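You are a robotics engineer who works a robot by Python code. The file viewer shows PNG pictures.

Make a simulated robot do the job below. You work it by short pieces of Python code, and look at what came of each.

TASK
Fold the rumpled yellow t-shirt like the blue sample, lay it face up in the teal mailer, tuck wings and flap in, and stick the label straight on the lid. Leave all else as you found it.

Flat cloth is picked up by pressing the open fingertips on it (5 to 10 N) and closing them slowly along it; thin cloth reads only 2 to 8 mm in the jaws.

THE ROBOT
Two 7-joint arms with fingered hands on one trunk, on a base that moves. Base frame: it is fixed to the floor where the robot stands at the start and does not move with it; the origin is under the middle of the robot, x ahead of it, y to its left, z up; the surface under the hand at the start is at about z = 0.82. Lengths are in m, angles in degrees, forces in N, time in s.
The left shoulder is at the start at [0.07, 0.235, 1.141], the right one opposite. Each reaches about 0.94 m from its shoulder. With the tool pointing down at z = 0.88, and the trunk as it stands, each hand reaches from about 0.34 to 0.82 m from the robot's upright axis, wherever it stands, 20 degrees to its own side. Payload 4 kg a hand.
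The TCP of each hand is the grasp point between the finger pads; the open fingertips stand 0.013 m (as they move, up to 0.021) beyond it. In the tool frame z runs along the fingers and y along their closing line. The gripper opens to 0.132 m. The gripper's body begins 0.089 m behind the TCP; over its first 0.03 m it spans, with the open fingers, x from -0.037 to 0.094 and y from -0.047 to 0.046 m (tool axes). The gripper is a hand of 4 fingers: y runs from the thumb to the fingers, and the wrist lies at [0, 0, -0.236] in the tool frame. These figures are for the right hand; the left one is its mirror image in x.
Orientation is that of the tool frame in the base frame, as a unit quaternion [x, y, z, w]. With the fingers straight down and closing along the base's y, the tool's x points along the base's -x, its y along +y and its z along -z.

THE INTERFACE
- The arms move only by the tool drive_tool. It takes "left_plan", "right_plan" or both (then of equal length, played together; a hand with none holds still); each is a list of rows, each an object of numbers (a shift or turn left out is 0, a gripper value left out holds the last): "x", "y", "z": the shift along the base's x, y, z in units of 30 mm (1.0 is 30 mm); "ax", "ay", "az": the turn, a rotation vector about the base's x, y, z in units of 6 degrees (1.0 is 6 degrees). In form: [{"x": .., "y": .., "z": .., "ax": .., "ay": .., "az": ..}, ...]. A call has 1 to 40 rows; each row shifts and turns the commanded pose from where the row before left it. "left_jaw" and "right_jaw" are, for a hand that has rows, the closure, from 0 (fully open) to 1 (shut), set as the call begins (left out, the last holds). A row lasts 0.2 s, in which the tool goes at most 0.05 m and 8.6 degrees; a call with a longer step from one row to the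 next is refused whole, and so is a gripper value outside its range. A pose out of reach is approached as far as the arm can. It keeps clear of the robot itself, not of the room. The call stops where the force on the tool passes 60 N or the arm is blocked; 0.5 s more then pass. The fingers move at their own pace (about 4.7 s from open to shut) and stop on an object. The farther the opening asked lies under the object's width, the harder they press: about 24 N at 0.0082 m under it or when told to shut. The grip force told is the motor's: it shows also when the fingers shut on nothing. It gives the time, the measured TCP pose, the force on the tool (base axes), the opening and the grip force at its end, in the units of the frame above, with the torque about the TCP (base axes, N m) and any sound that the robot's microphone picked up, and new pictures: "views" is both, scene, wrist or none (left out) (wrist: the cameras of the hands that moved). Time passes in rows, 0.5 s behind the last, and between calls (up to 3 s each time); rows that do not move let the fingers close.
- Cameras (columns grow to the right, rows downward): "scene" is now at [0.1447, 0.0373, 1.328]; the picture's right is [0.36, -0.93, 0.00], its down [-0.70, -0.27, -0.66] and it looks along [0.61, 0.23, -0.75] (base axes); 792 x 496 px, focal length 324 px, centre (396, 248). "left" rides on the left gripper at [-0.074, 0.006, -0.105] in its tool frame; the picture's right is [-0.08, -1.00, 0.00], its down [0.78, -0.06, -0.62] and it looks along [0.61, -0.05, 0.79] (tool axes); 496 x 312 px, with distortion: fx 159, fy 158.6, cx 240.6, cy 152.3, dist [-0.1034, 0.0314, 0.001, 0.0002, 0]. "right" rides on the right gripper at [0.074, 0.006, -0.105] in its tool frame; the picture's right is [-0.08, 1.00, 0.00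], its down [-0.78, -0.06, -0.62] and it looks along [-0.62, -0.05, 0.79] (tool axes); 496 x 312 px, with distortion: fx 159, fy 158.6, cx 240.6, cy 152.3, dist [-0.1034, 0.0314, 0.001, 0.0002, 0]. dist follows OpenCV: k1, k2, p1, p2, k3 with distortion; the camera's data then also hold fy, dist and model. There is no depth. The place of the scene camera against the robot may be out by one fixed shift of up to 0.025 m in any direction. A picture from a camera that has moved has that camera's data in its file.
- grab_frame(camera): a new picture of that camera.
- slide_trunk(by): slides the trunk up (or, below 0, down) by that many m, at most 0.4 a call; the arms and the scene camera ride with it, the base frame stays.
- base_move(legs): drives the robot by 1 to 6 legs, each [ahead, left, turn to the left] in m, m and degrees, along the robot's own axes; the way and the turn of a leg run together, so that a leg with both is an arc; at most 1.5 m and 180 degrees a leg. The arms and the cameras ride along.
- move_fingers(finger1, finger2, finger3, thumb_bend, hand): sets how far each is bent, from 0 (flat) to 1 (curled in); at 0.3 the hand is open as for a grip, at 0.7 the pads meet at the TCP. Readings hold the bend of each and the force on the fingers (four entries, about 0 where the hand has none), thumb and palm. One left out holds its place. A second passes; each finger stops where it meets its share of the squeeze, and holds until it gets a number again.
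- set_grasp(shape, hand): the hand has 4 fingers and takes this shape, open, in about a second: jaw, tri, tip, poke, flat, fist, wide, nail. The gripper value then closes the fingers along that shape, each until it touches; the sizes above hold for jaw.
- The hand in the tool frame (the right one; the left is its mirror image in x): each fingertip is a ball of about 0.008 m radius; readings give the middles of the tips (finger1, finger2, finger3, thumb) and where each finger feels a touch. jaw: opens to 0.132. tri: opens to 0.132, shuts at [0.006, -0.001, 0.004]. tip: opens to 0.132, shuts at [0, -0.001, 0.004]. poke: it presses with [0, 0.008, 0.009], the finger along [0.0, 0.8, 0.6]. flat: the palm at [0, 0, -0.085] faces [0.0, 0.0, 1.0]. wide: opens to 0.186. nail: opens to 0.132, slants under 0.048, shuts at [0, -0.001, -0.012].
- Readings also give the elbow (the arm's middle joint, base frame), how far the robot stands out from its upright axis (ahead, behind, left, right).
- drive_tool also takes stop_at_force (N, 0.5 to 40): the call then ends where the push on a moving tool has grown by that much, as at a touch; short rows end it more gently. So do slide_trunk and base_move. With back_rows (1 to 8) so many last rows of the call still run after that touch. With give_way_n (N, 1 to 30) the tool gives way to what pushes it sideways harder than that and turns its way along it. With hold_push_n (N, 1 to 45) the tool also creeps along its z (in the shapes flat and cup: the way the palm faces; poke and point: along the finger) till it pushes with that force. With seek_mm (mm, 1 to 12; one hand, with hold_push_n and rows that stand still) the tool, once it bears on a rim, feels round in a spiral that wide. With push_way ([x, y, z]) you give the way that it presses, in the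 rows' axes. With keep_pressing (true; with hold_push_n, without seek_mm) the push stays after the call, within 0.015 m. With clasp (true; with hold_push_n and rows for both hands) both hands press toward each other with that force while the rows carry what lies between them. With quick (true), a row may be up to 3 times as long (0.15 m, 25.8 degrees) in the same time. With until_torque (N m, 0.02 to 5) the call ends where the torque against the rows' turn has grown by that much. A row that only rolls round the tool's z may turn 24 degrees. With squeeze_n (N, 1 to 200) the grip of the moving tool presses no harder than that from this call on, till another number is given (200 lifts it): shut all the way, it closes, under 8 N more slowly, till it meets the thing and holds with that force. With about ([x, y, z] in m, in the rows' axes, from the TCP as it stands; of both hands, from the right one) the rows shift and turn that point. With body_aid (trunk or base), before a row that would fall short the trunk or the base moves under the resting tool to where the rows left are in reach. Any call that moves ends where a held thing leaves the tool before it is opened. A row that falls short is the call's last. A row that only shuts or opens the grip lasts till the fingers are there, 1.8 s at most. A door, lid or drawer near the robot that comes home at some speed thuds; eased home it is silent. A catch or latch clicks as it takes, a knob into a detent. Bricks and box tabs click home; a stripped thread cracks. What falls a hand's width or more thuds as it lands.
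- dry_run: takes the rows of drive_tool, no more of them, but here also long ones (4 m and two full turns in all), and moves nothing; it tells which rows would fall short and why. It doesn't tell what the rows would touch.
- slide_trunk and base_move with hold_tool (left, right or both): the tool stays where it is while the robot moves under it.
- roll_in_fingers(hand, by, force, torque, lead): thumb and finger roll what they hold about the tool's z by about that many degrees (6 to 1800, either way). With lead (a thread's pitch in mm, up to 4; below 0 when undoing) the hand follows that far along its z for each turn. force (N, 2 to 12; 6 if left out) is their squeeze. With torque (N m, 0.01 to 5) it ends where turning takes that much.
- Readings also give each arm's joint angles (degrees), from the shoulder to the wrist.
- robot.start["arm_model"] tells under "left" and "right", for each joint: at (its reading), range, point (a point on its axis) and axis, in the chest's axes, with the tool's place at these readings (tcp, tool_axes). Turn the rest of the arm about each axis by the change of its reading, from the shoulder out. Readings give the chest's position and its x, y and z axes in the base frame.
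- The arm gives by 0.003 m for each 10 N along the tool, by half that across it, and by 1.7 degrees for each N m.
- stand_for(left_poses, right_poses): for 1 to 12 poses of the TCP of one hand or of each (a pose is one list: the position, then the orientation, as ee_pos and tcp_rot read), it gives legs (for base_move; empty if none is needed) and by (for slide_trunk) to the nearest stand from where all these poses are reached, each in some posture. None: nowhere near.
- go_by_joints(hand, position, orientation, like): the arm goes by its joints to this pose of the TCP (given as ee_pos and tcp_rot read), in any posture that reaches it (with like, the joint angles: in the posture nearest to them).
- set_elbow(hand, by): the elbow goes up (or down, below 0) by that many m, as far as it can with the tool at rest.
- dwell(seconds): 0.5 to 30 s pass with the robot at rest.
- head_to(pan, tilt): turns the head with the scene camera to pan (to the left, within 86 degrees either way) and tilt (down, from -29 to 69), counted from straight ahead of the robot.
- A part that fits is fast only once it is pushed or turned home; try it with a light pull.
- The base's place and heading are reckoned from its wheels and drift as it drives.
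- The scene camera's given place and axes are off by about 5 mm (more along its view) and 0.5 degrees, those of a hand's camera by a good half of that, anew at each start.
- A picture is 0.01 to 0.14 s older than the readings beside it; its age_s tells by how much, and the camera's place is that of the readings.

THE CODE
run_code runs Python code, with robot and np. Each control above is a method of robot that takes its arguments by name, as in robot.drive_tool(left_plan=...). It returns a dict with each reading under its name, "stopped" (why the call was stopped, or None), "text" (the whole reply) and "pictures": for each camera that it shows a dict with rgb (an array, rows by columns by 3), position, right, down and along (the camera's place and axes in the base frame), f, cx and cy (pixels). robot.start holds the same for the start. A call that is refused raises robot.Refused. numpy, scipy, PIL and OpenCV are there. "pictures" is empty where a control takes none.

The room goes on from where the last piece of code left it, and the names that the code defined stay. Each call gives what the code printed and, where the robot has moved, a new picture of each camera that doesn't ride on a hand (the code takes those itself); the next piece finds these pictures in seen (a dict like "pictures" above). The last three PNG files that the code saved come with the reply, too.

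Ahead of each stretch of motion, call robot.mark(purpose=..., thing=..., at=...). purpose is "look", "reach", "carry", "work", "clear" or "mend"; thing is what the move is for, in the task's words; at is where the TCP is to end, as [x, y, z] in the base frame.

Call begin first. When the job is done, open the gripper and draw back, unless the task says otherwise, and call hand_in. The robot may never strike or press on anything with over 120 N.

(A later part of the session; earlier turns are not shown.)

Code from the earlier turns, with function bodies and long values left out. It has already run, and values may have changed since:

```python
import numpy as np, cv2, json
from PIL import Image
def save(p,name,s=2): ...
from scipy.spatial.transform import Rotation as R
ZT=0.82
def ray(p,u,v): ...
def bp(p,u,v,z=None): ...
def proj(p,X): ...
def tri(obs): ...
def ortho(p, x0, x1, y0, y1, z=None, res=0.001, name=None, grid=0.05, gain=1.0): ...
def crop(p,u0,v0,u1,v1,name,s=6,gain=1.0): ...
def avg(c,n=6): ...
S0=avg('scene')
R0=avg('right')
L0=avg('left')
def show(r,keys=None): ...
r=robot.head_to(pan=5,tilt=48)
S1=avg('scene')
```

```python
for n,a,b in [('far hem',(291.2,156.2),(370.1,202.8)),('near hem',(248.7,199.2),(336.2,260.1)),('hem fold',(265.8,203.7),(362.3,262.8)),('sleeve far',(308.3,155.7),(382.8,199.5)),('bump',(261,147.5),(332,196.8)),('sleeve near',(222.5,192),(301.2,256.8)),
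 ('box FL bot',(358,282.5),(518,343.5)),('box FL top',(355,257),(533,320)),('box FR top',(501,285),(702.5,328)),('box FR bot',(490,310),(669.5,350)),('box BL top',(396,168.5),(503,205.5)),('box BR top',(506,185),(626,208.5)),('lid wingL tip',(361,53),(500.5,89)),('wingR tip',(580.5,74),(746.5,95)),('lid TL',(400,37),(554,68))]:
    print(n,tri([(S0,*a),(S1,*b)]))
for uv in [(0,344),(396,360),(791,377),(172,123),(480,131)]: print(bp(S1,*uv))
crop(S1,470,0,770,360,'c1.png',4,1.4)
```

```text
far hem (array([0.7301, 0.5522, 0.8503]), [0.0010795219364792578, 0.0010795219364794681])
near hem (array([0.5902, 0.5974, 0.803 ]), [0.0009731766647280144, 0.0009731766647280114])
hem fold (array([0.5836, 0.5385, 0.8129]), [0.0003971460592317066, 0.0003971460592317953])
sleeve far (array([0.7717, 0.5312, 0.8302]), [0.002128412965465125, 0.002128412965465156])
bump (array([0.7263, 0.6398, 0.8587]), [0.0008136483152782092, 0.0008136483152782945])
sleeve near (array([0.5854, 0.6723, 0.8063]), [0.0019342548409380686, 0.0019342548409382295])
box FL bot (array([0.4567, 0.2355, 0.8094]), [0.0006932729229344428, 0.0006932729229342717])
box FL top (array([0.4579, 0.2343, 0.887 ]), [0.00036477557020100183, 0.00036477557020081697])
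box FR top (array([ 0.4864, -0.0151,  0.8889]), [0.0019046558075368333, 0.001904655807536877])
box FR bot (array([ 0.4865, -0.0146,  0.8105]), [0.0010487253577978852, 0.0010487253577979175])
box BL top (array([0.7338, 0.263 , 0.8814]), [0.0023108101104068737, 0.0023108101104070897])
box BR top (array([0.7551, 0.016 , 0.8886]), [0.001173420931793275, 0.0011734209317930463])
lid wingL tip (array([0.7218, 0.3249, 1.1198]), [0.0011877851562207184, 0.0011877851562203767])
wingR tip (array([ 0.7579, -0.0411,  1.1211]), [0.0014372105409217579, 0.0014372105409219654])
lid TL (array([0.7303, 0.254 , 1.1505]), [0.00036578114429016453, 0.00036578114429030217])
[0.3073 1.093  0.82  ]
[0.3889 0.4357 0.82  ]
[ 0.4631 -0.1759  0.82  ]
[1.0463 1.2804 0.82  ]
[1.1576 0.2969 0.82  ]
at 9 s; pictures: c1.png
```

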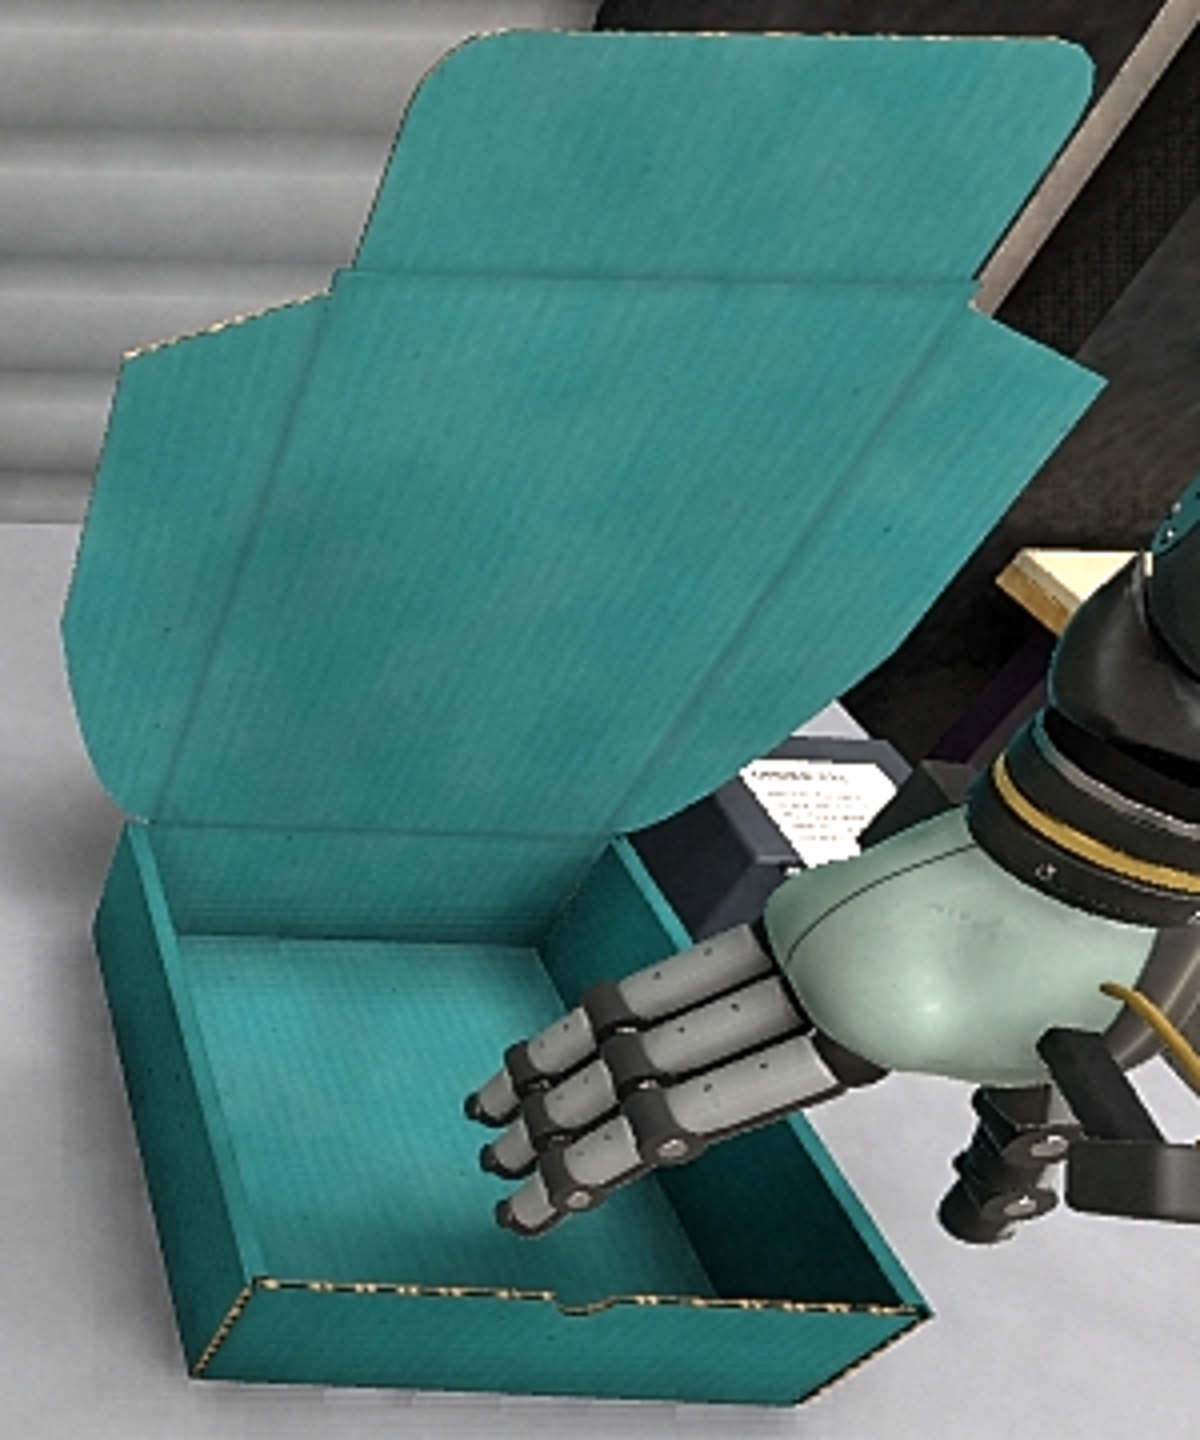

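```python
def tips(r,h):
    Rm=R.from_quat(r[h+'_tcp_rot']); return np.array(r[h+'_ee_pos'])+Rm.apply(r[h+'_fingertips'])
def mark_pts(p,X,u0,v0,u1,v1,s=8,gain=1.3,rad=None):
    a=np.clip(p['rgb'][v0:v1,u0:u1].astype(float)*gain,0,255).astype(np.uint8)
    im=cv2.resize(a,None,fx=s,fy=s,interpolation=cv2.INTER_CUBIC)
    X=np.atleast_2d(X)
    for x,(u,v) in zip(X,proj(p,X)):
        c=(int((u-u0+0.5)*s),int((v-v0+0.5)*s))
        cv2.circle(im,c,2,(255,0,0),-1)
        if rad: cv2.circle(im,c,int(rad*p['f']/((x-p['position'])@p['along'])*s),(255,0,0),1)
    return im
st=robot.start; r1=r
a=mark_pts(S0,tips(st,'right'),375,190,515,280,rad=0.008)
b=mark_pts(S0,tips(st,'left'),125,130,265,220,rad=0.008)
Image.fromarray(np.vstack([a,b])).save('c1.png')
a=mark_pts(S1,tips(r1,'right'),575,240,755,330,rad=0.008)
b=mark_pts(S1,tips(r1,'left'),0,180,180,270,rad=0.008)
Image.fromarray(np.vstack([a,b])).save('c2.png')
```

```text
at 9 s; pictures: c1.png, c2.png
```

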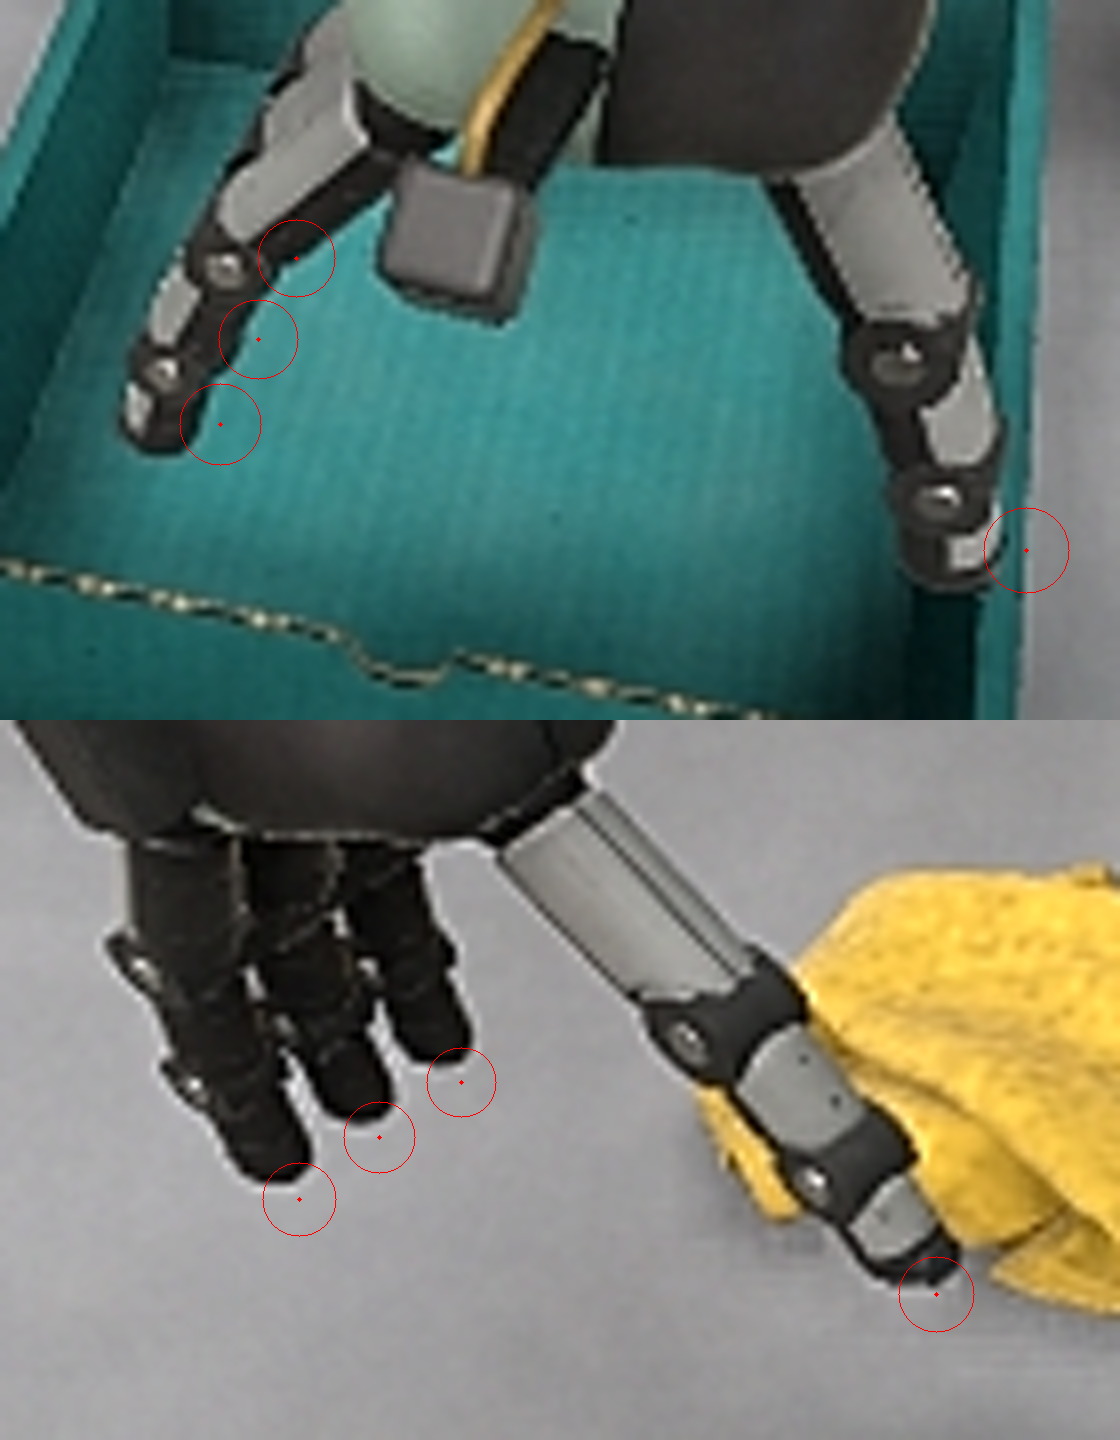

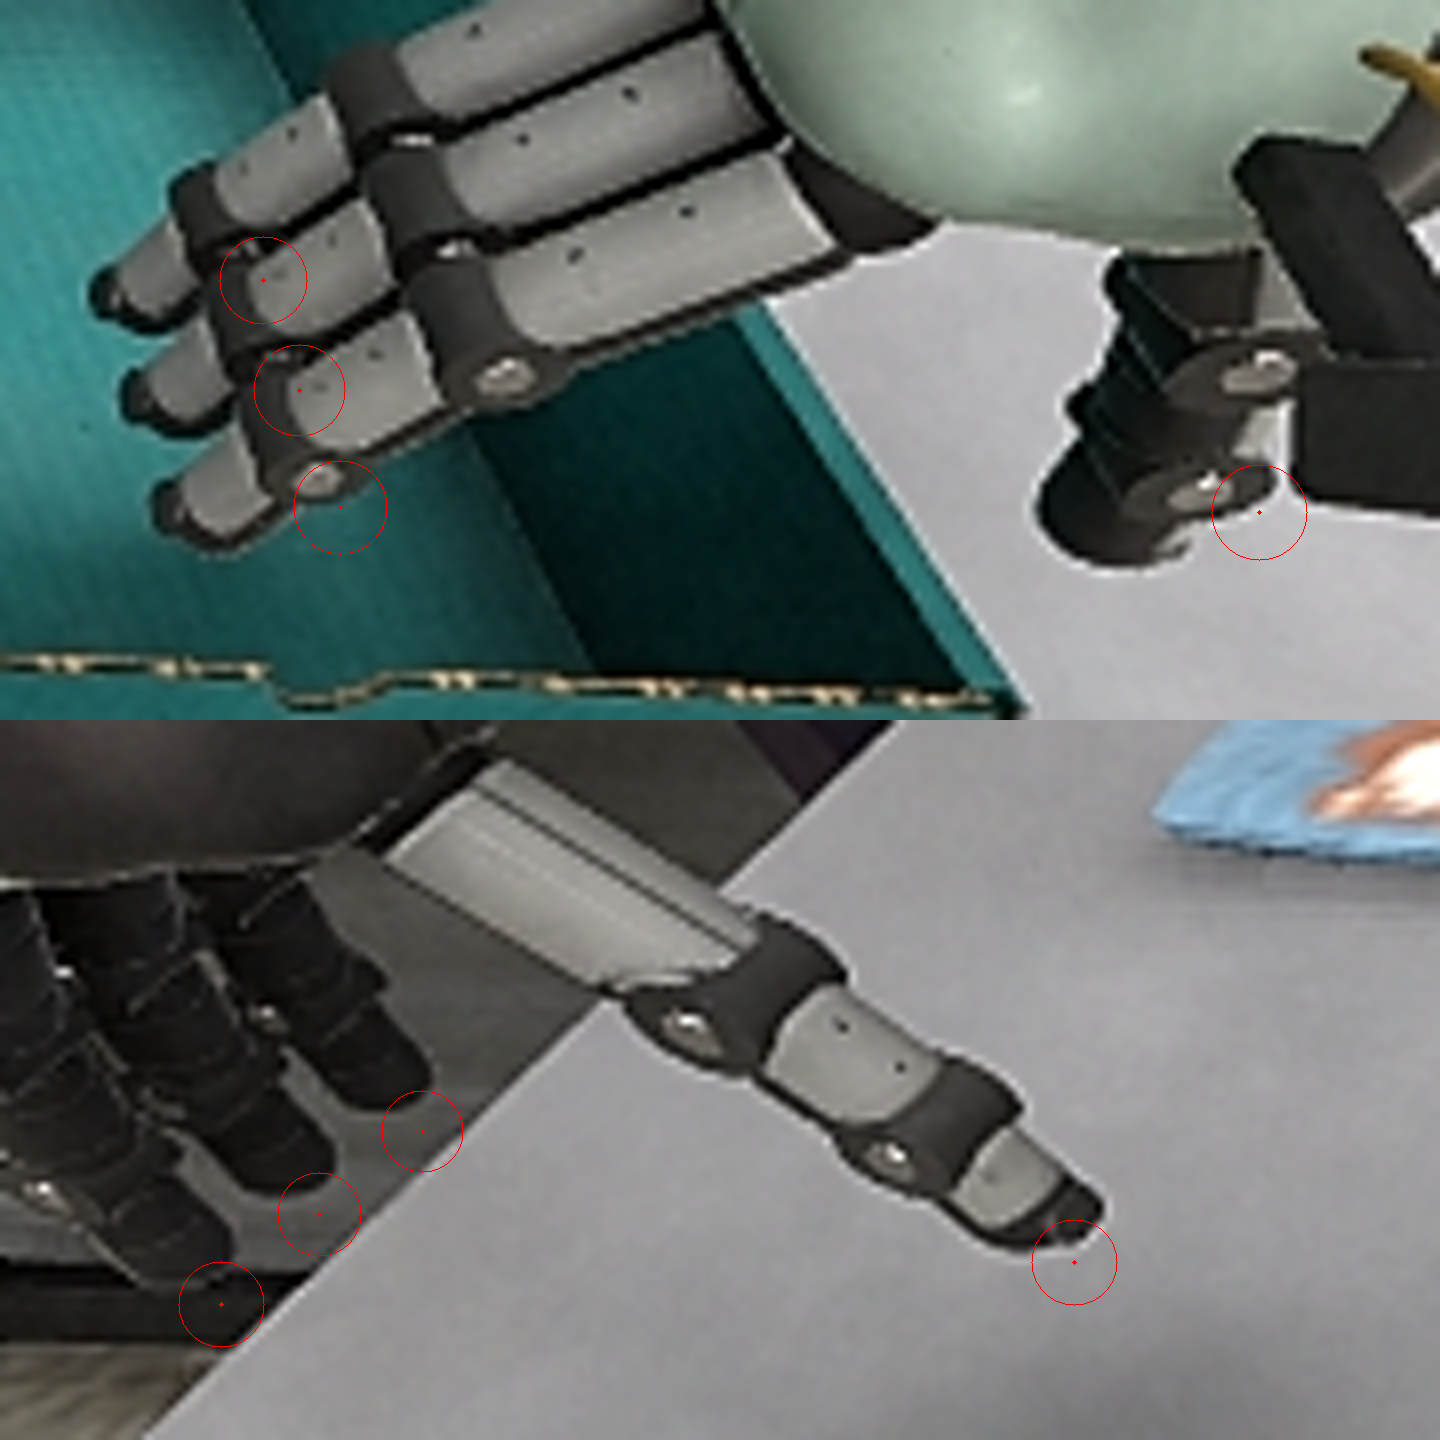

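```python
from scipy.optimize import least_squares
def cam_corr(p,head,x):
    q=dict(p); Rz=R.from_euler('z',head,degrees=True)
    q['position']=p['position']+Rz.apply(x[:3])
    M=np.stack([p['right'],p['down'],p['along']],1)@R.from_rotvec(x[3:6]).as_matrix()
    q['right'],q['down'],q['along']=M.T
    return q
CAL=[]
tr=tips(st,'right'); tl=tips(st,'left')
CAL+=[(S0,0.1,tr[0],(394.75,241.75)),(S0,0.1,tr[3],(493,258)),(S0,0.1,tl[2],(159.1,183.25)),(S0,0.1,tl[1],(169.25,175.5)),(S0,0.1,tl[0],(179.25,168.25)),(S0,0.1,tl[3],(239.75,196))]
tr=tips(r1,'right'); tl=tips(r1,'left')
CAL+=[(S1,4.5,tr[2],(591.4,275.75)),(S1,4.5,tr[1],(595.5,288.9)),(S1,4.5,tr[0],(599.5,303)),(S1,4.5,tr[3],(711.4,303.9)),(S1,4.5,tl[2],(23.25,245.1)),(S1,4.5,tl[1],(36,233.9)),(S1,4.5,tl[0],(48.25,223.5)),(S1,4.5,tl[3],(132,240.5))]
def res(x): return np.concatenate([proj(cam_corr(p,h,x),X)[0]-uv for p,h,X,uv in CAL]+[x[3:]/0.008*1.5])
s=least_squares(res,np.zeros(6)); XC=s.x; print(XC,np.degrees(XC[3:]),res(XC).round(1))
S0c=cam_corr(S0,0.1,XC); S1c=cam_corr(S1,4.5,XC)
for n,a,b in [('far hem',(291.2,156.2),(370.1,202.8)),('near hem',(248.7,199.2),(336.2,260.1)),('hem fold',(265.8,203.7),(362.3,262.8)),('sleeve far',(308.3,155.7),(382.8,199.5)),('bump',(261,147.5),(332,196.8)),('sleeve near',(222.5,192),(301.2,256.8)),
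 ('box FL bot',(358,282.5),(518,343.5)),('box FL top',(355,257),(533,320)),('box FR top',(501,285),(702.5,328)),('box FR bot',(490,310),(669.5,350)),('box BL top',(396,168.5),(503,205.5)),('box BR top',(506,185),(626,208.5)),('lid wingL tip',(361,53),(500.5,89)),('wingR tip',(580.5,74),(746.5,95)),('lid TL',(400,37),(554,68))]:
    print(n,tri([(S0c,*a),(S1c,*b)]))
print('hand cams: box FL bot',tri([(R0,1025/3,190/3),(L0,1195/3,303/3)]),'FL top',tri([(R0,1138/3,225/3),(L0,1338/3,360/3)]))
```

```text
[-0.0059 -0.0087  0.0092 -0.0079  0.0089 -0.0162] [-0.4552  0.5095 -0.9261] [ 0.6 -1.9 -0.3 -1.2  0.8  0.4  0.6  0.6  0.9  1.2 -1.1  0.8  0.9 -0.5
  0.5 -0.3  0.7 -0.2 -1.1  1.1  0.4 -0.3 -0.1 -0.2  0.4  0.2 -2.4  0.7
 -1.5  1.7 -3. ]
far hem (array([0.7223, 0.5381, 0.8503]), [0.00118144898341291, 0.001181448983413068])
near hem (array([0.5829, 0.5826, 0.8009]), [0.0010961363905970462, 0.0010961363905970178])
hem fold (array([0.5762, 0.5232, 0.8125]), [0.001698795134598627, 0.0016987951345985612])
sleeve far (array([0.7637, 0.5169, 0.8308]), [6.379296668619885e-05, 6.379296668628578e-05])
bump (array([0.7185, 0.6264, 0.8567]), [0.0014833316925624614, 0.0014833316925626089])
sleeve near (array([0.5783, 0.6586, 0.802 ]), [0.00013284347718597734, 0.00013284347718604415])
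box FL bot (array([0.4494, 0.218 , 0.8175]), [0.001181074678566806, 0.001181074678566773])
box FL top (array([0.4508, 0.2181, 0.8951]), [0.0017929973223234964, 0.0017929973223235502])
box FR top (array([ 0.4793, -0.0297,  0.9035]), [0.0003275715213778949, 0.00032757152137771766])
box FR bot (array([ 0.4792, -0.0307,  0.8255]), [0.0009106332719167814, 0.0009106332719166001])
box BL top (array([0.7263, 0.2489, 0.8882]), [2.5150514948352956e-05, 2.515051494843397e-05])
box BR top (array([0.7481, 0.0027, 0.9007]), [0.0010621651277451754, 0.001062165127745451])
lid wingL tip (array([0.7141, 0.3154, 1.1255]), [0.0014855639759458784, 0.001485563975945895])
wingR tip (array([ 0.7528, -0.05  ,  1.1335]), [0.0010546883315739573, 0.0010546883315739298])
lid TL (array([0.723 , 0.2452, 1.1575]), [0.0022738015481466173, 0.00227380154814683])
hand cams: box FL bot (array([0.4468, 0.2186, 0.8277]), [0.0034317137812284798, 0.003431713781228401]) FL top (array([0.4468, 0.2181, 0.903 ]), [0.0027657906210928136, 0.002765790621092817])
at 9 s; pictures: none, as the robot has not moved
```

```python
def res(x): return np.concatenate([proj(cam_corr(p,h,x),X)[0]-uv for p,h,X,uv in CAL]+[x[3:]/0.008*5])
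s=least_squares(res,np.zeros(6)); XC=s.x; print(XC,np.degrees(XC[3:]),res(XC).round(1))
S0c=cam_corr(S0,0.1,XC); S1c=cam_corr(S1,4.5,XC)
AM=robot.start['arm_model']
def fk(h,q):
    m=AM[h]; Rm=np.eye(3); t=np.zeros(3); pts=[]
    for i in range(7):
        a=np.array(m['axis'][i]); a=a/np.linalg.norm(a); p=np.array(m['point'][i])
        pts.append(Rm@p+t)
        Ri=R.from_rotvec(a*np.radians(q[i]-m['at'][i])).as_matrix()
        t=Rm@(p-Ri@p)+t; Rm=Rm@Ri
    return Rm@np.array(m['tcp'])+t, Rm@np.array(m['tool_axes']).T, np.array(pts)
def ik(h,pos,Rt,q0,w=0.0005):
    rg=np.array(AM[h]['range']); lo=rg[:,0]+3; hi=rg[:,1]-3
    q0=np.clip(q0,lo+.1,hi-.1)
    def f(q):
        p,Rm,_=fk(h,q)
        return np.concatenate([p-pos,0.2*R.from_matrix(Rm@Rt.T).as_rotvec(),w*np.radians(q-q0)])
    s=least_squares(f,q0,bounds=(lo,hi),x_scale=57); e=f(s.x)
    return s.x,np.linalg.norm(e[:3]),np.degrees(np.linalg.norm(e[3:6])/0.2)
TH=6.4
RT=R.from_euler('z',TH,degrees=True)
def W(u,v,z): return RT.apply([u,v,z])
def T(X): return RT.inv().apply(X)
def ori(yaw=0,tilt=(0,0,0)):
    # yaw: direction (table frame, deg) in which the thumb lies from the TCP; tilt: rotation vector in table axes (deg)
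    base=R.from_matrix(np.array([[0,-1,0],[-1,0,0],[0,0,-1.]]).T)
    return RT*R.from_rotvec(np.radians(tilt))*R.from_euler('z',yaw,degrees=True)*base
for hz in (0,0.1,0.2,0.3):
    print('trunk',hz)
    for rel in [(0.30,-0.13,0.83),(0.33,0.14,0.83),(0.7,-0.2,0.83),(0.72,0.0,0.83),(0.6,-0.13,1.25)]:
        out=[]
        for yaw in (0,90,-90):
            Rt=(RT.inv()*ori(yaw)).as_matrix()
            best=None
            for q0 in ([123,-1,-107,89,-71,33,0],[60,60,-60,90,-30,30,0],[20,30,0,80,0,0,0]):
                q,e,a=ik('right',np.array([rel[0],rel[1],rel[2]-1.141-hz]),Rt,np.array(q0,float))
                if best is None or e+a*0.003<best[1]+best[2]*0.003-1e-3: best=(q,e,a)
            out.append((round(best[1],3),round(best[2])))
        print(rel,out,best[0].round())
print(robot.stand_for(right_poses=[list(W(0.85,0.4,0.83))+list(ori(0).as_quat()),list(W(0.48,0.4,0.83))+list(ori(0).as_quat()),list(W(0.48,0.67,0.83))+list(ori(0).as_quat())],left_poses=[list(W(0.85,0.7,0.83))+list(ori(0).as_quat()),list(W(0.48,0.67,0.83))+list(ori(0).as_quat()),list(W(0.48,0.4,0.83))+list(ori(0).as_quat())]))
```

```text
[-0.0073 -0.0144  0.0058 -0.0015  0.0024 -0.0113] [-0.0885  0.1404 -0.6486] [-0.4 -2.8 -1.  -2.8  1.1  1.2  0.9  1.5  1.1  2.2 -1.6  1.   0.8 -1.7
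  0.4 -1.5  0.7 -1.3  0.5 -0.5  0.5  1.1  0.1  1.3  0.6  1.7 -3.2  1.6
 -1.   1.5 -7.1]
trunk 0
(0.3, -0.13, 0.83) [(np.float64(0.009), 3), (np.float64(0.009), 3), (np.float64(0.009), 3)] [  99.   32. -100.  141.  -81.    4.  109.]
(0.33, 0.14, 0.83) [(np.float64(0.0), 0), (np.float64(0.0), 0), (np.float64(0.0), 0)] [ 102.  -13. -100.  101.  -75.   10.  114.]
(0.7, -0.2, 0.83) [(np.float64(0.0), 0), (np.float64(0.0), 0), (np.float64(0.0), 0)] [  99.    7. -127.   38.  -74.   34.   33.]
(0.72, 0.0, 0.83) [(np.float64(0.011), 5), (np.float64(0.0), 0), (np.float64(0.0), 0)] [ 71. -17.  -4.  23. -22. -95. -50.]
(0.6, -0.13, 1.25) [(np.float64(0.017), 9), (np.float64(0.017), 9), (np.float64(0.017), 9)] [ 150.   -0. -144.   58.  -81.   71.   39.]
trunk 0.1
(0.3, -0.13, 0.83) [(np.float64(0.0), 0), (np.float64(0.0), 0), (np.float64(0.0), 0)] [  99.   25. -124.  137.  -63.  -16.  105.]
(0.33, 0.14, 0.83) [(np.float64(0.0), 0), (np.float64(0.0), 0), (np.float64(0.0), 0)] [  90.  -15. -108.   95.  -72.   -1.  110.]
(0.7, -0.2, 0.83) [(np.float64(0.0), 0), (np.float64(0.0), 0), (np.float64(0.0), 0)] [  89.    4. -132.   31.  -64.   35.   36.]
(0.72, 0.0, 0.83) [(np.float64(0.015), 6), (np.float64(0.004), 1), (np.float64(0.004), 1)] [ 69. -19.  -7.  10.  -0. -80. -70.]
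(0.6, -0.13, 1.25) [(np.float64(0.001), 1), (np.float64(0.001), 1), (np.float64(0.001), 1)] [ 141.   -1. -144.   59.  -81.   69.   40.]
trunk 0.2
(0.3, -0.13, 0.83) [(np.float64(0.0), 0), (np.float64(0.0), 0), (np.float64(0.0), 0)] [  83.   25. -127.  124.  -58.  -27.   93.]
(0.33, 0.14, 0.83) [(np.float64(0.0), 0), (np.float64(0.0), 0), (np.float64(0.0), 0)] [  76.  -16. -115.   84.  -68.  -11.  101.]
(0.7, -0.2, 0.83) [(np.float64(0.004), 1), (np.float64(0.0), 0), (np.float64(0.0), 0)] [ 55.   2.  -8.  24. -35. -76. -53.]
(0.72, 0.0, 0.83) [(np.float64(0.026), 10), (np.float64(0.018), 5), (np.float64(0.018), 5)] [ 61. -18. -10.  10.  -0. -67. -70.]
(0.6, -0.13, 1.25) [(np.float64(0.0), 0), (np.float64(0.0), 0), (np.float64(0.0), 0)] [ 130.   11. -125.   71.  -81.   45.   51.]
trunk 0.3
(0.3, -0.13, 0.83) [(np.float64(0.0), 0), (np.float64(0.0), 0), (np.float64(0.0), 0)] [  68.   25. -126.  108.  -50.  -32.   77.]
(0.33, 0.14, 0.83) [(np.float64(0.0), 0), (np.float64(0.0), 0), (np.float64(0.0), 0)] [  62.  -17. -118.   67.  -62.  -17.   86.]
(0.7, -0.2, 0.83) [(np.float64(0.02), 7), (np.float64(0.014), 4), (np.float64(0.014), 4)] [ 53.  -3.  -2.  10.  -0. -60. -87.]
(0.72, 0.0, 0.83) [(np.float64(0.047), 14), (np.float64(0.044), 11), (np.float64(0.044), 11)] [ 53. -16. -12.  10.  -0. -54. -70.]
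(0.6, -0.13, 1.25) [(np.float64(0.0), 0), (np.float64(0.0), 0), (np.float64(0.0), 0)] [ 116.   17. -114.   77.  -81.   28.   57.]
{'stopped': None, 'text': 'legs: [[0.3, 0.15, 0.0]]\nby: 0.2', 'legs': [[0.3, 0.15, 0.0]], 'by': 0.2, 'pictures': {}}
at 9 s; pictures: scene
```

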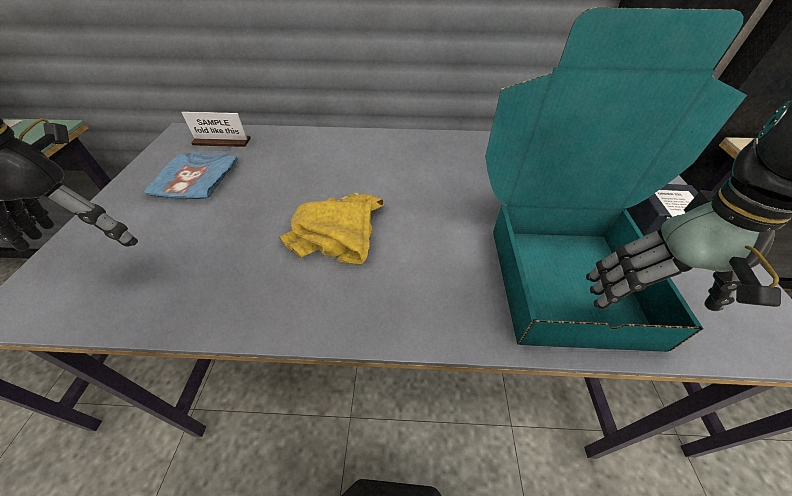

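```python
STATE={'r':r1}
def upd(r):
    if 'left_ee_pos' in r: STATE['r']=r
    return r
def cur(h):
    r=STATE['r']; return np.array(r[h+'_ee_pos']),R.from_quat(r[h+'_tcp_rot'])
def scene(n=5):
    return cam_corr(avg('scene',n),STATE['r']['robot x, y, heading'][2],XC)
def leg_to(u,v,hd=TH):
    x,y,h=STATE['r']['robot x, y, heading']; d=W(u,v,0)-np.array([x,y,0]); dh=hd-h
    e=R.from_euler('z',-(h+dh/2),degrees=True).apply(d)
    return [float(e[0]),float(e[1]),float(dh)]
def orthoT(p,u0,u1,v0,v1,z=None,res=0.0006,name=None,grid=0.05,gain=1.0,pts=None):
    q=dict(p)
    for k in ('position','right','down','along'): q[k]=T(p[k])
    im=ortho(q,u0,u1,v0,v1,z,res,None,grid,gain)
    if pts is not None:
        for a in pts: cv2.circle(im,(int((v1-a[1])/res),int((u1-a[0])/res)),4,(255,0,0),-1)
    if name: Image.fromarray(im).save(name)
    return im
robot.mark(purpose='reach',thing='yellow t-shirt',at=[0.60,0.26,0.964])
r=upd(robot.slide_trunk(by=0.18,hold_tool='both')); show(r)
r=upd(robot.base_move(legs=[leg_to(0.20,0.54)])); show(r)
r=upd(robot.head_to(pan=0,tilt=60))
S2=scene(); print(S2['position'])
orthoT(S2,0.5,0.95,0.3,0.8,z=0.83,res=0.0005,name='o.png')
```

```text
t 12.2 stopped None
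left [0.4241, 0.9098, 0.9788] [-0.039, 0.999, -0.002, -0.006] F [0.3, 0.1, 0.0] op 0.132 gf 0.1 q [-33.8, 124.7, 1.0, 106.5, -46.9, 17.8, -145.5]
right [0.4797, 0.0736, 0.9639] [-0.002, 1.0, -0.004, 0.003] F [0.0, -0.1, 0.0] op 0.132 gf 0.1 q [121.7, 59.7, -139.2, 121.5, -64.3, 2.0, 60.0]
base [0.0295, 0.3785, 4.5] chest [0.0309, 0.3806, 1.3188]
t 14.5 stopped None
left [0.5147, 1.1089, 0.9792] [-0.058, 0.998, -0.002, -0.006] F [-0.2, 0.3, -0.4] op 0.132 gf 0.0 q [-33.6, 124.6, 0.9, 106.5, -47.0, 17.9, -145.6]
right [0.6026, 0.2757, 0.9644] [-0.021, 1.0, -0.003, 0.003] F [-0.1, -0.3, -0.7] op 0.132 gf 0.0 q [121.8, 59.7, -139.1, 121.6, -64.4, 2.0, 60.0]
base [0.1353, 0.5688, 6.5] chest [0.1426, 0.5657, 1.3186]
[0.2671 0.5653 1.494 ]
at 16 s; pictures: scene, o.png
```

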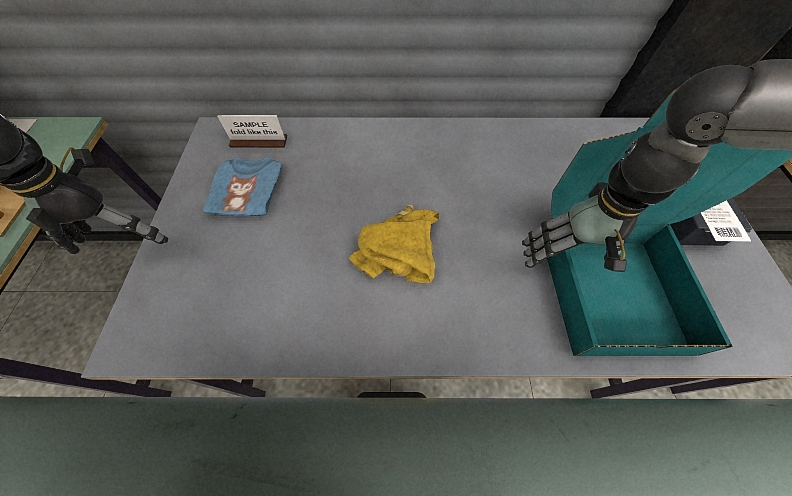

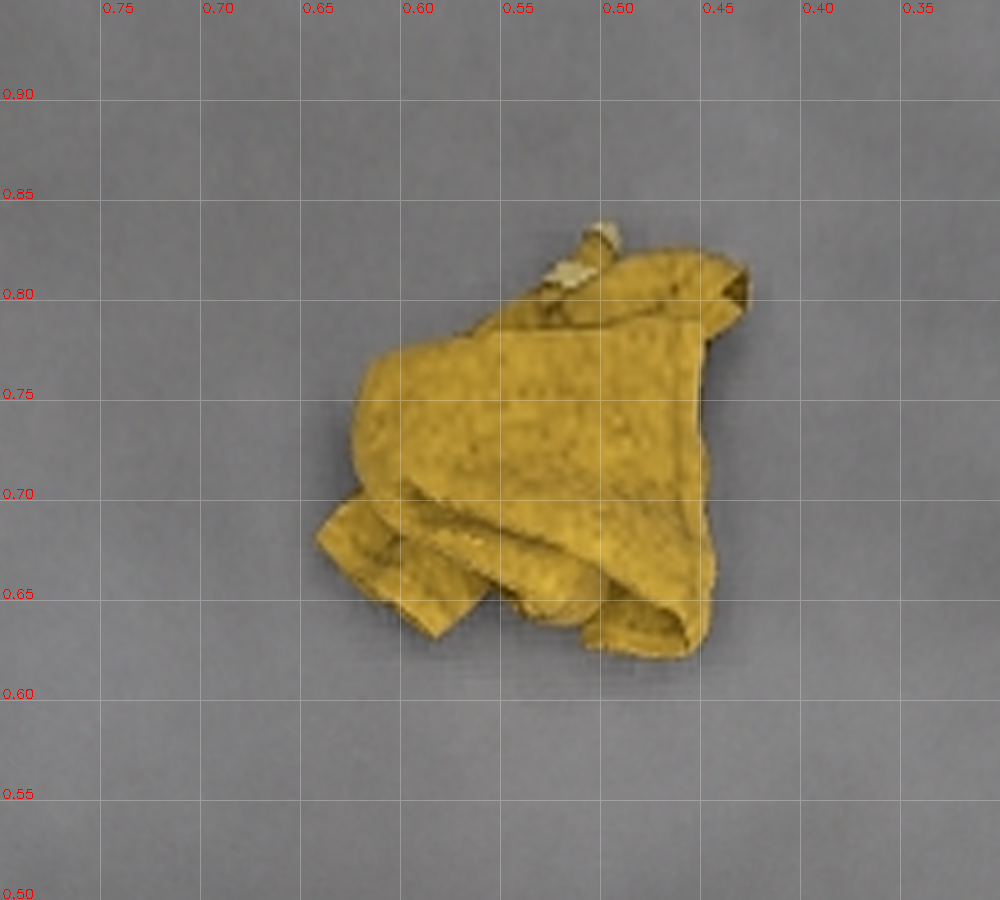

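```python
from scipy.spatial.transform import Slerp
from scipy.interpolate import PchipInterpolator
def jaw(op): return float(np.clip(1-op/0.132,0,1))
def path_rows(starts,wps,v=0.04,w=7.5,n=None,ease=True):
    # starts: {h:(p,R)}, wps: {h:[(p,R),...]} with equal counts -> rows for each hand
    hs=list(wps); K=len(wps[hs[0]])
    seq={h:[starts[h]]+[(np.array(p,float),q) for p,q in wps[h]] for h in hs}
    d=[max(max(np.linalg.norm(seq[h][i+1][0]-seq[h][i][0])/v,np.degrees((seq[h][i+1][1]*seq[h][i][1].inv()).magnitude())/w) for h in hs)+1e-6 for i in range(K)]
    s=np.concatenate([[0],np.cumsum(d)]); L=s[-1]
    N=n or max(2,int(np.ceil(L*1.05))+(2 if ease else 0))
    while True:
        wts=np.ones(N)
        if ease and N>=4: wts[0]=wts[-1]=0.35; wts[1]=wts[-2]=0.75
        t=np.concatenate([[0],np.cumsum(wts)]); t=np.clip(t/t[-1]*L,0,L)
        out={}; ok=True
        for h in hs:
            Pp=np.array([a for a,b in seq[h]])
            pos=PchipInterpolator(s,Pp)(t) if K>1 else Pp[0]+np.outer(t/L,Pp[1]-Pp[0])
            rot=Slerp(s,R.concatenate([b for a,b in seq[h]]))(t)
            rows=[]
            for i in range(N):
                dp=pos[i+1]-pos[i]; dr=np.degrees((rot[i+1]*rot[i].inv()).as_rotvec())
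                if np.linalg.norm(dp)>0.049 or np.linalg.norm(dr)>8.5: ok=False
                rows.append(dict(zip(('x','y','z','ax','ay','az'),[float(a) for a in list(dp/0.03)+list(dr/6)])))
            out[h]=rows
        if ok: return out
        N+=1
def showT(r):
    print('t',r.get('time_s'),'stopped',r.get('stopped'))
    for h in ('left','right'):
        print(' ',h,'uvz',T(r[h+'_ee_pos']).round(4),'F',T(r[h+'_wrist_force']).round(1),'op',r[h+'_opening'],'gf',r[h+'_grasp_force'],'ff',r[h+'_finger forces'],'q',np.round(r[h+'_joint angles']).astype(int).tolist())
    known=('left_','right_','time_s','trunk','robot x','stands','chest','head')
    for l in r['text'].split('\n'):
        if not l.startswith(known): print('  >>',l)
def go(left=None,right=None,lo=None,ro=None,v=0.04,w=7.5,n=None,dry=False,ease=True,hold=0,quiet=False,**kw):
    # waypoints: list of ((u,v,z), Rotation or None) in the table frame
    wps={}
    for h,a in (('left',left),('right',right)):
        if a is None: continue
        q=cur(h)[1]; L=[]
        for p,o in a:
            q=o if o is not None else q
            L.append((W(*p) if p is not None else (L[-1][0] if L else cur(h)[0]),q))
        wps[h]=L
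    rows=path_rows({h:cur(h) for h in wps},wps,v,w,n,ease)
    for h in rows: rows[h]+= [{'x':0.0}]*hold
    N=len(next(iter(rows.values())))
    if dry:
        r=robot.dry_run(**{h+'_plan':rows[h][:40] for h in rows}); print(N,'rows:',r['text']); return r
    for i in range(0,N,40):
        a={h+'_plan':rows[h][i:i+40] for h in rows}
        if lo is not None: a['left_jaw']=jaw(lo)
        if ro is not None: a['right_jaw']=jaw(ro)
        r=upd(robot.drive_tool(**a,**kw))
        if r['stopped']: break
    if not quiet: showT(r)
    return r
def mk(purpose,thing,p): robot.mark(purpose=purpose,thing=thing,at=[float(a) for a in W(*p)])
Lw=[((0.60,0.585,0.925),ori(0))]; Rw=[((0.745,0.39,0.925),ori(0))]
go(Lw,Rw,dry=True)
```

```text
16 rows: left hand would fall short: row 11, 12, 13, 14, 15, 16 (row 11: joint 1, 2 at its end (1 is at the shoulder); short by 0.011 m and 2.0 degrees; another posture of the arm reaches the last pose; with body_aid the robot looks for a place from which the rows are in reach)
left fingertips at the last pose, as now bent (base frame): [[0.454, 0.663, 0.921], [0.457, 0.64, 0.921], [0.46, 0.617, 0.921], [0.606, 0.657, 0.922]]
right fingertips at the last pose, as now bent (base frame): [[0.625, 0.44, 0.92], [0.623, 0.462, 0.92], [0.62, 0.485, 0.92], [0.771, 0.479, 0.921]]
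at 16 s; pictures: scene
```

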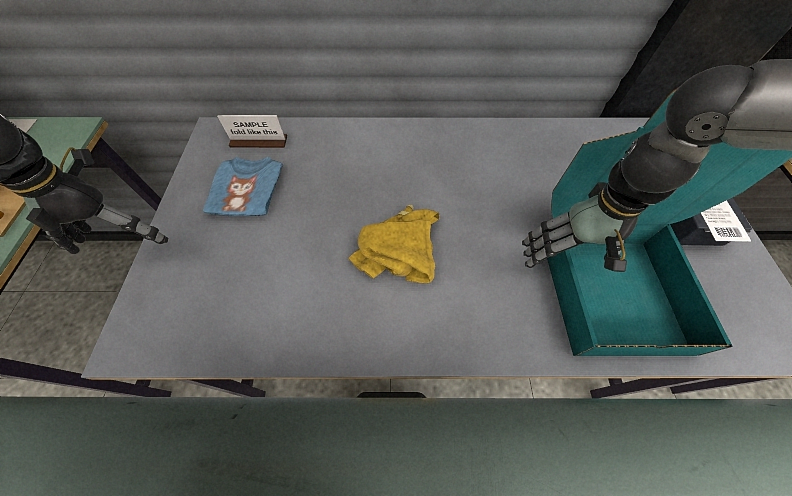

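```python
def chest():
    r=STATE['r']; return np.array(r['chest position']),np.array(r['chest axes']).T
def ikW(h,p,o,q0,w=0.0005):
    c,A=chest(); return ik(h,A.T@(W(*p)-c),A.T@o.as_matrix(),np.array(q0,float),w)
def armpts(h,q):
    c,A=chest(); p,Rm,pts=fk(h,q); return T(pts@A.T+c)
rng=np.random.default_rng(0)
for h,p in (('left',(0.60,0.6,0.96)),('right',(0.745,0.39,0.925))):
    rg=np.array(AM[h]['range']); sol=[]
    for i in range(40):
        q,e,a=ikW(h,p,ori(0),rng.uniform(rg[:,0],rg[:,1]))
        if e<0.001 and a<0.5: sol.append(q)
    for q in sorted(sol,key=lambda q:q[2]): print(h,q.round(),armpts(h,q)[3].round(2))
```

```text
left [ 128.   -2. -144.  122.  -27.   11.   20.] [0.56 0.75 1.51]
left [  91.   21. -100.  118.  -81.   -4.    6.] [0.6  0.88 1.32]
left [  91.   21. -100.  118.  -81.   -4.    6.] [0.6  0.88 1.32]
left [  91.   21. -100.  118.  -81.   -4.    6.] [0.6  0.88 1.32]
left [  91.   21. -100.  118.  -81.   -4.    6.] [0.6  0.88 1.32]
left [  91.   21. -100.  118.  -81.   -4.    6.] [0.6  0.88 1.32]
left [  91.   21. -100.  118.  -81.   -4.    6.] [0.6  0.88 1.32]
left [  91.   21. -100.  118.  -81.   -4.    6.] [0.6  0.88 1.32]
right [ 113.   16. -144.   97.  -41.   17.  -12.] [0.59 0.23 1.43]
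right [ 111.   18. -141.   96.  -45.   16.  -14.] [0.59 0.22 1.42]
right [ 105.   23. -129.   95.  -57.   11.  -20.] [0.6  0.2  1.38]
right [ 100.   26. -121.   94.  -63.    8.  -23.] [0.59 0.18 1.36]
right [ 100.   26. -121.   93.  -64.    7.  -23.] [0.59 0.18 1.36]
right [  98.   27. -117.   93.  -66.    6.  -24.] [0.59 0.18 1.35]
right [  95.   28. -112.   92.  -70.    3.  -26.] [0.59 0.17 1.33]
right [  93.   29. -109.   92.  -72.    2.  -27.] [0.59 0.17 1.32]
right [ 85.  30. -96.  90. -81.  -5. -30.] [0.59 0.16 1.29]
right [ 85.  30. -96.  90. -81.  -5. -30.] [0.59 0.16 1.29]
right [ 85.  30. -96.  90. -81.  -5. -30.] [0.59 0.16 1.29]
right [ 85.  30. -96.  90. -81.  -5. -30.] [0.59 0.16 1.29]
at 16 s; pictures: none, as the robot has not moved
```

```python
mk('reach','near hem corner of the yellow t-shirt',(0.60,0.61,0.96))
q,e,a=ikW('left',(0.60,0.61,0.96),ori(0),[102,15,-118,120,-66,0,10]); print(q,e,a)
r=upd(robot.go_by_joints(hand='left',position=[float(x) for x in W(0.60,0.61,0.96)],orientation=[float(x) for x in ori(0).as_quat()],like=[float(x) for x in q])); showT(r)
Lw=[((0.60,0.585,0.915),ori(0))]; Rw=[((0.745,0.385,0.925),ori(0))]
d=go(Lw,Rw,dry=True)
if 'short' not in d['text']:
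    mk('reach','hem corners of the yellow t-shirt',(0.745,0.385,0.925))
    go(Lw,Rw,lo=0.07,ro=0.07)
    L1=avg('left'); R1=avg('right'); save(L1,'left.png',3); save(R1,'right.png',3)
```

```text
[ 104.7234   18.9036 -115.8431  120.2295  -64.9799    1.8649    8.2705] 8.116545411799495e-08 3.830082311055625e-05
t 22.0 stopped None
  left uvz [0.5997 0.6098 0.9598] F [0.  0.1 0. ] op 0.132 gf 0.0 ff [0.0, 0.1, 0.0, 0.0, 0.0, 0.0] q [104, 19, -114, 121, -67, 2, 9]
  right uvz [0.6291 0.2049 0.9641] F [-0.1  0.  -0.2] op 0.132 gf 0.0 ff [0.1, 0.1, 0.0, 0.0, 0.0, 0.1] q [122, 60, -139, 122, -65, 2, 60]
16 rows: every row is in reach
left fingertips at the last pose, as now bent (base frame): [[0.455, 0.663, 0.909], [0.458, 0.64, 0.909], [0.46, 0.618, 0.91], [0.607, 0.658, 0.911]]
right fingertips at the last pose, as now bent (base frame): [[0.625, 0.435, 0.92], [0.623, 0.458, 0.92], [0.62, 0.481, 0.92], [0.771, 0.475, 0.921]]
t 26.2 stopped None
  left uvz [0.6002 0.5864 0.9144] F [0.1 0.3 0.1] op 0.0694 gf 0.0 ff [0.0, 0.0, 0.0, 0.0, 0.1, 0.1] q [98, 14, -116, 115, -64, -3, 8]
  right uvz [0.7439 0.386  0.9258] F [-0.3  0.  -0.1] op 0.0697 gf 0.2 ff [0.0, 0.0, 0.0, 0.0, 0.0, 0.0] q [105, 25, -128, 96, -58, 10, -20]
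  >> left joints allow a turn about the tool's z of: [190.0, -170.0]
  >> right joints allow a turn about the tool's z of: [200.0, -160.0]
at 26 s; pictures: scene, left.png, right.png
```

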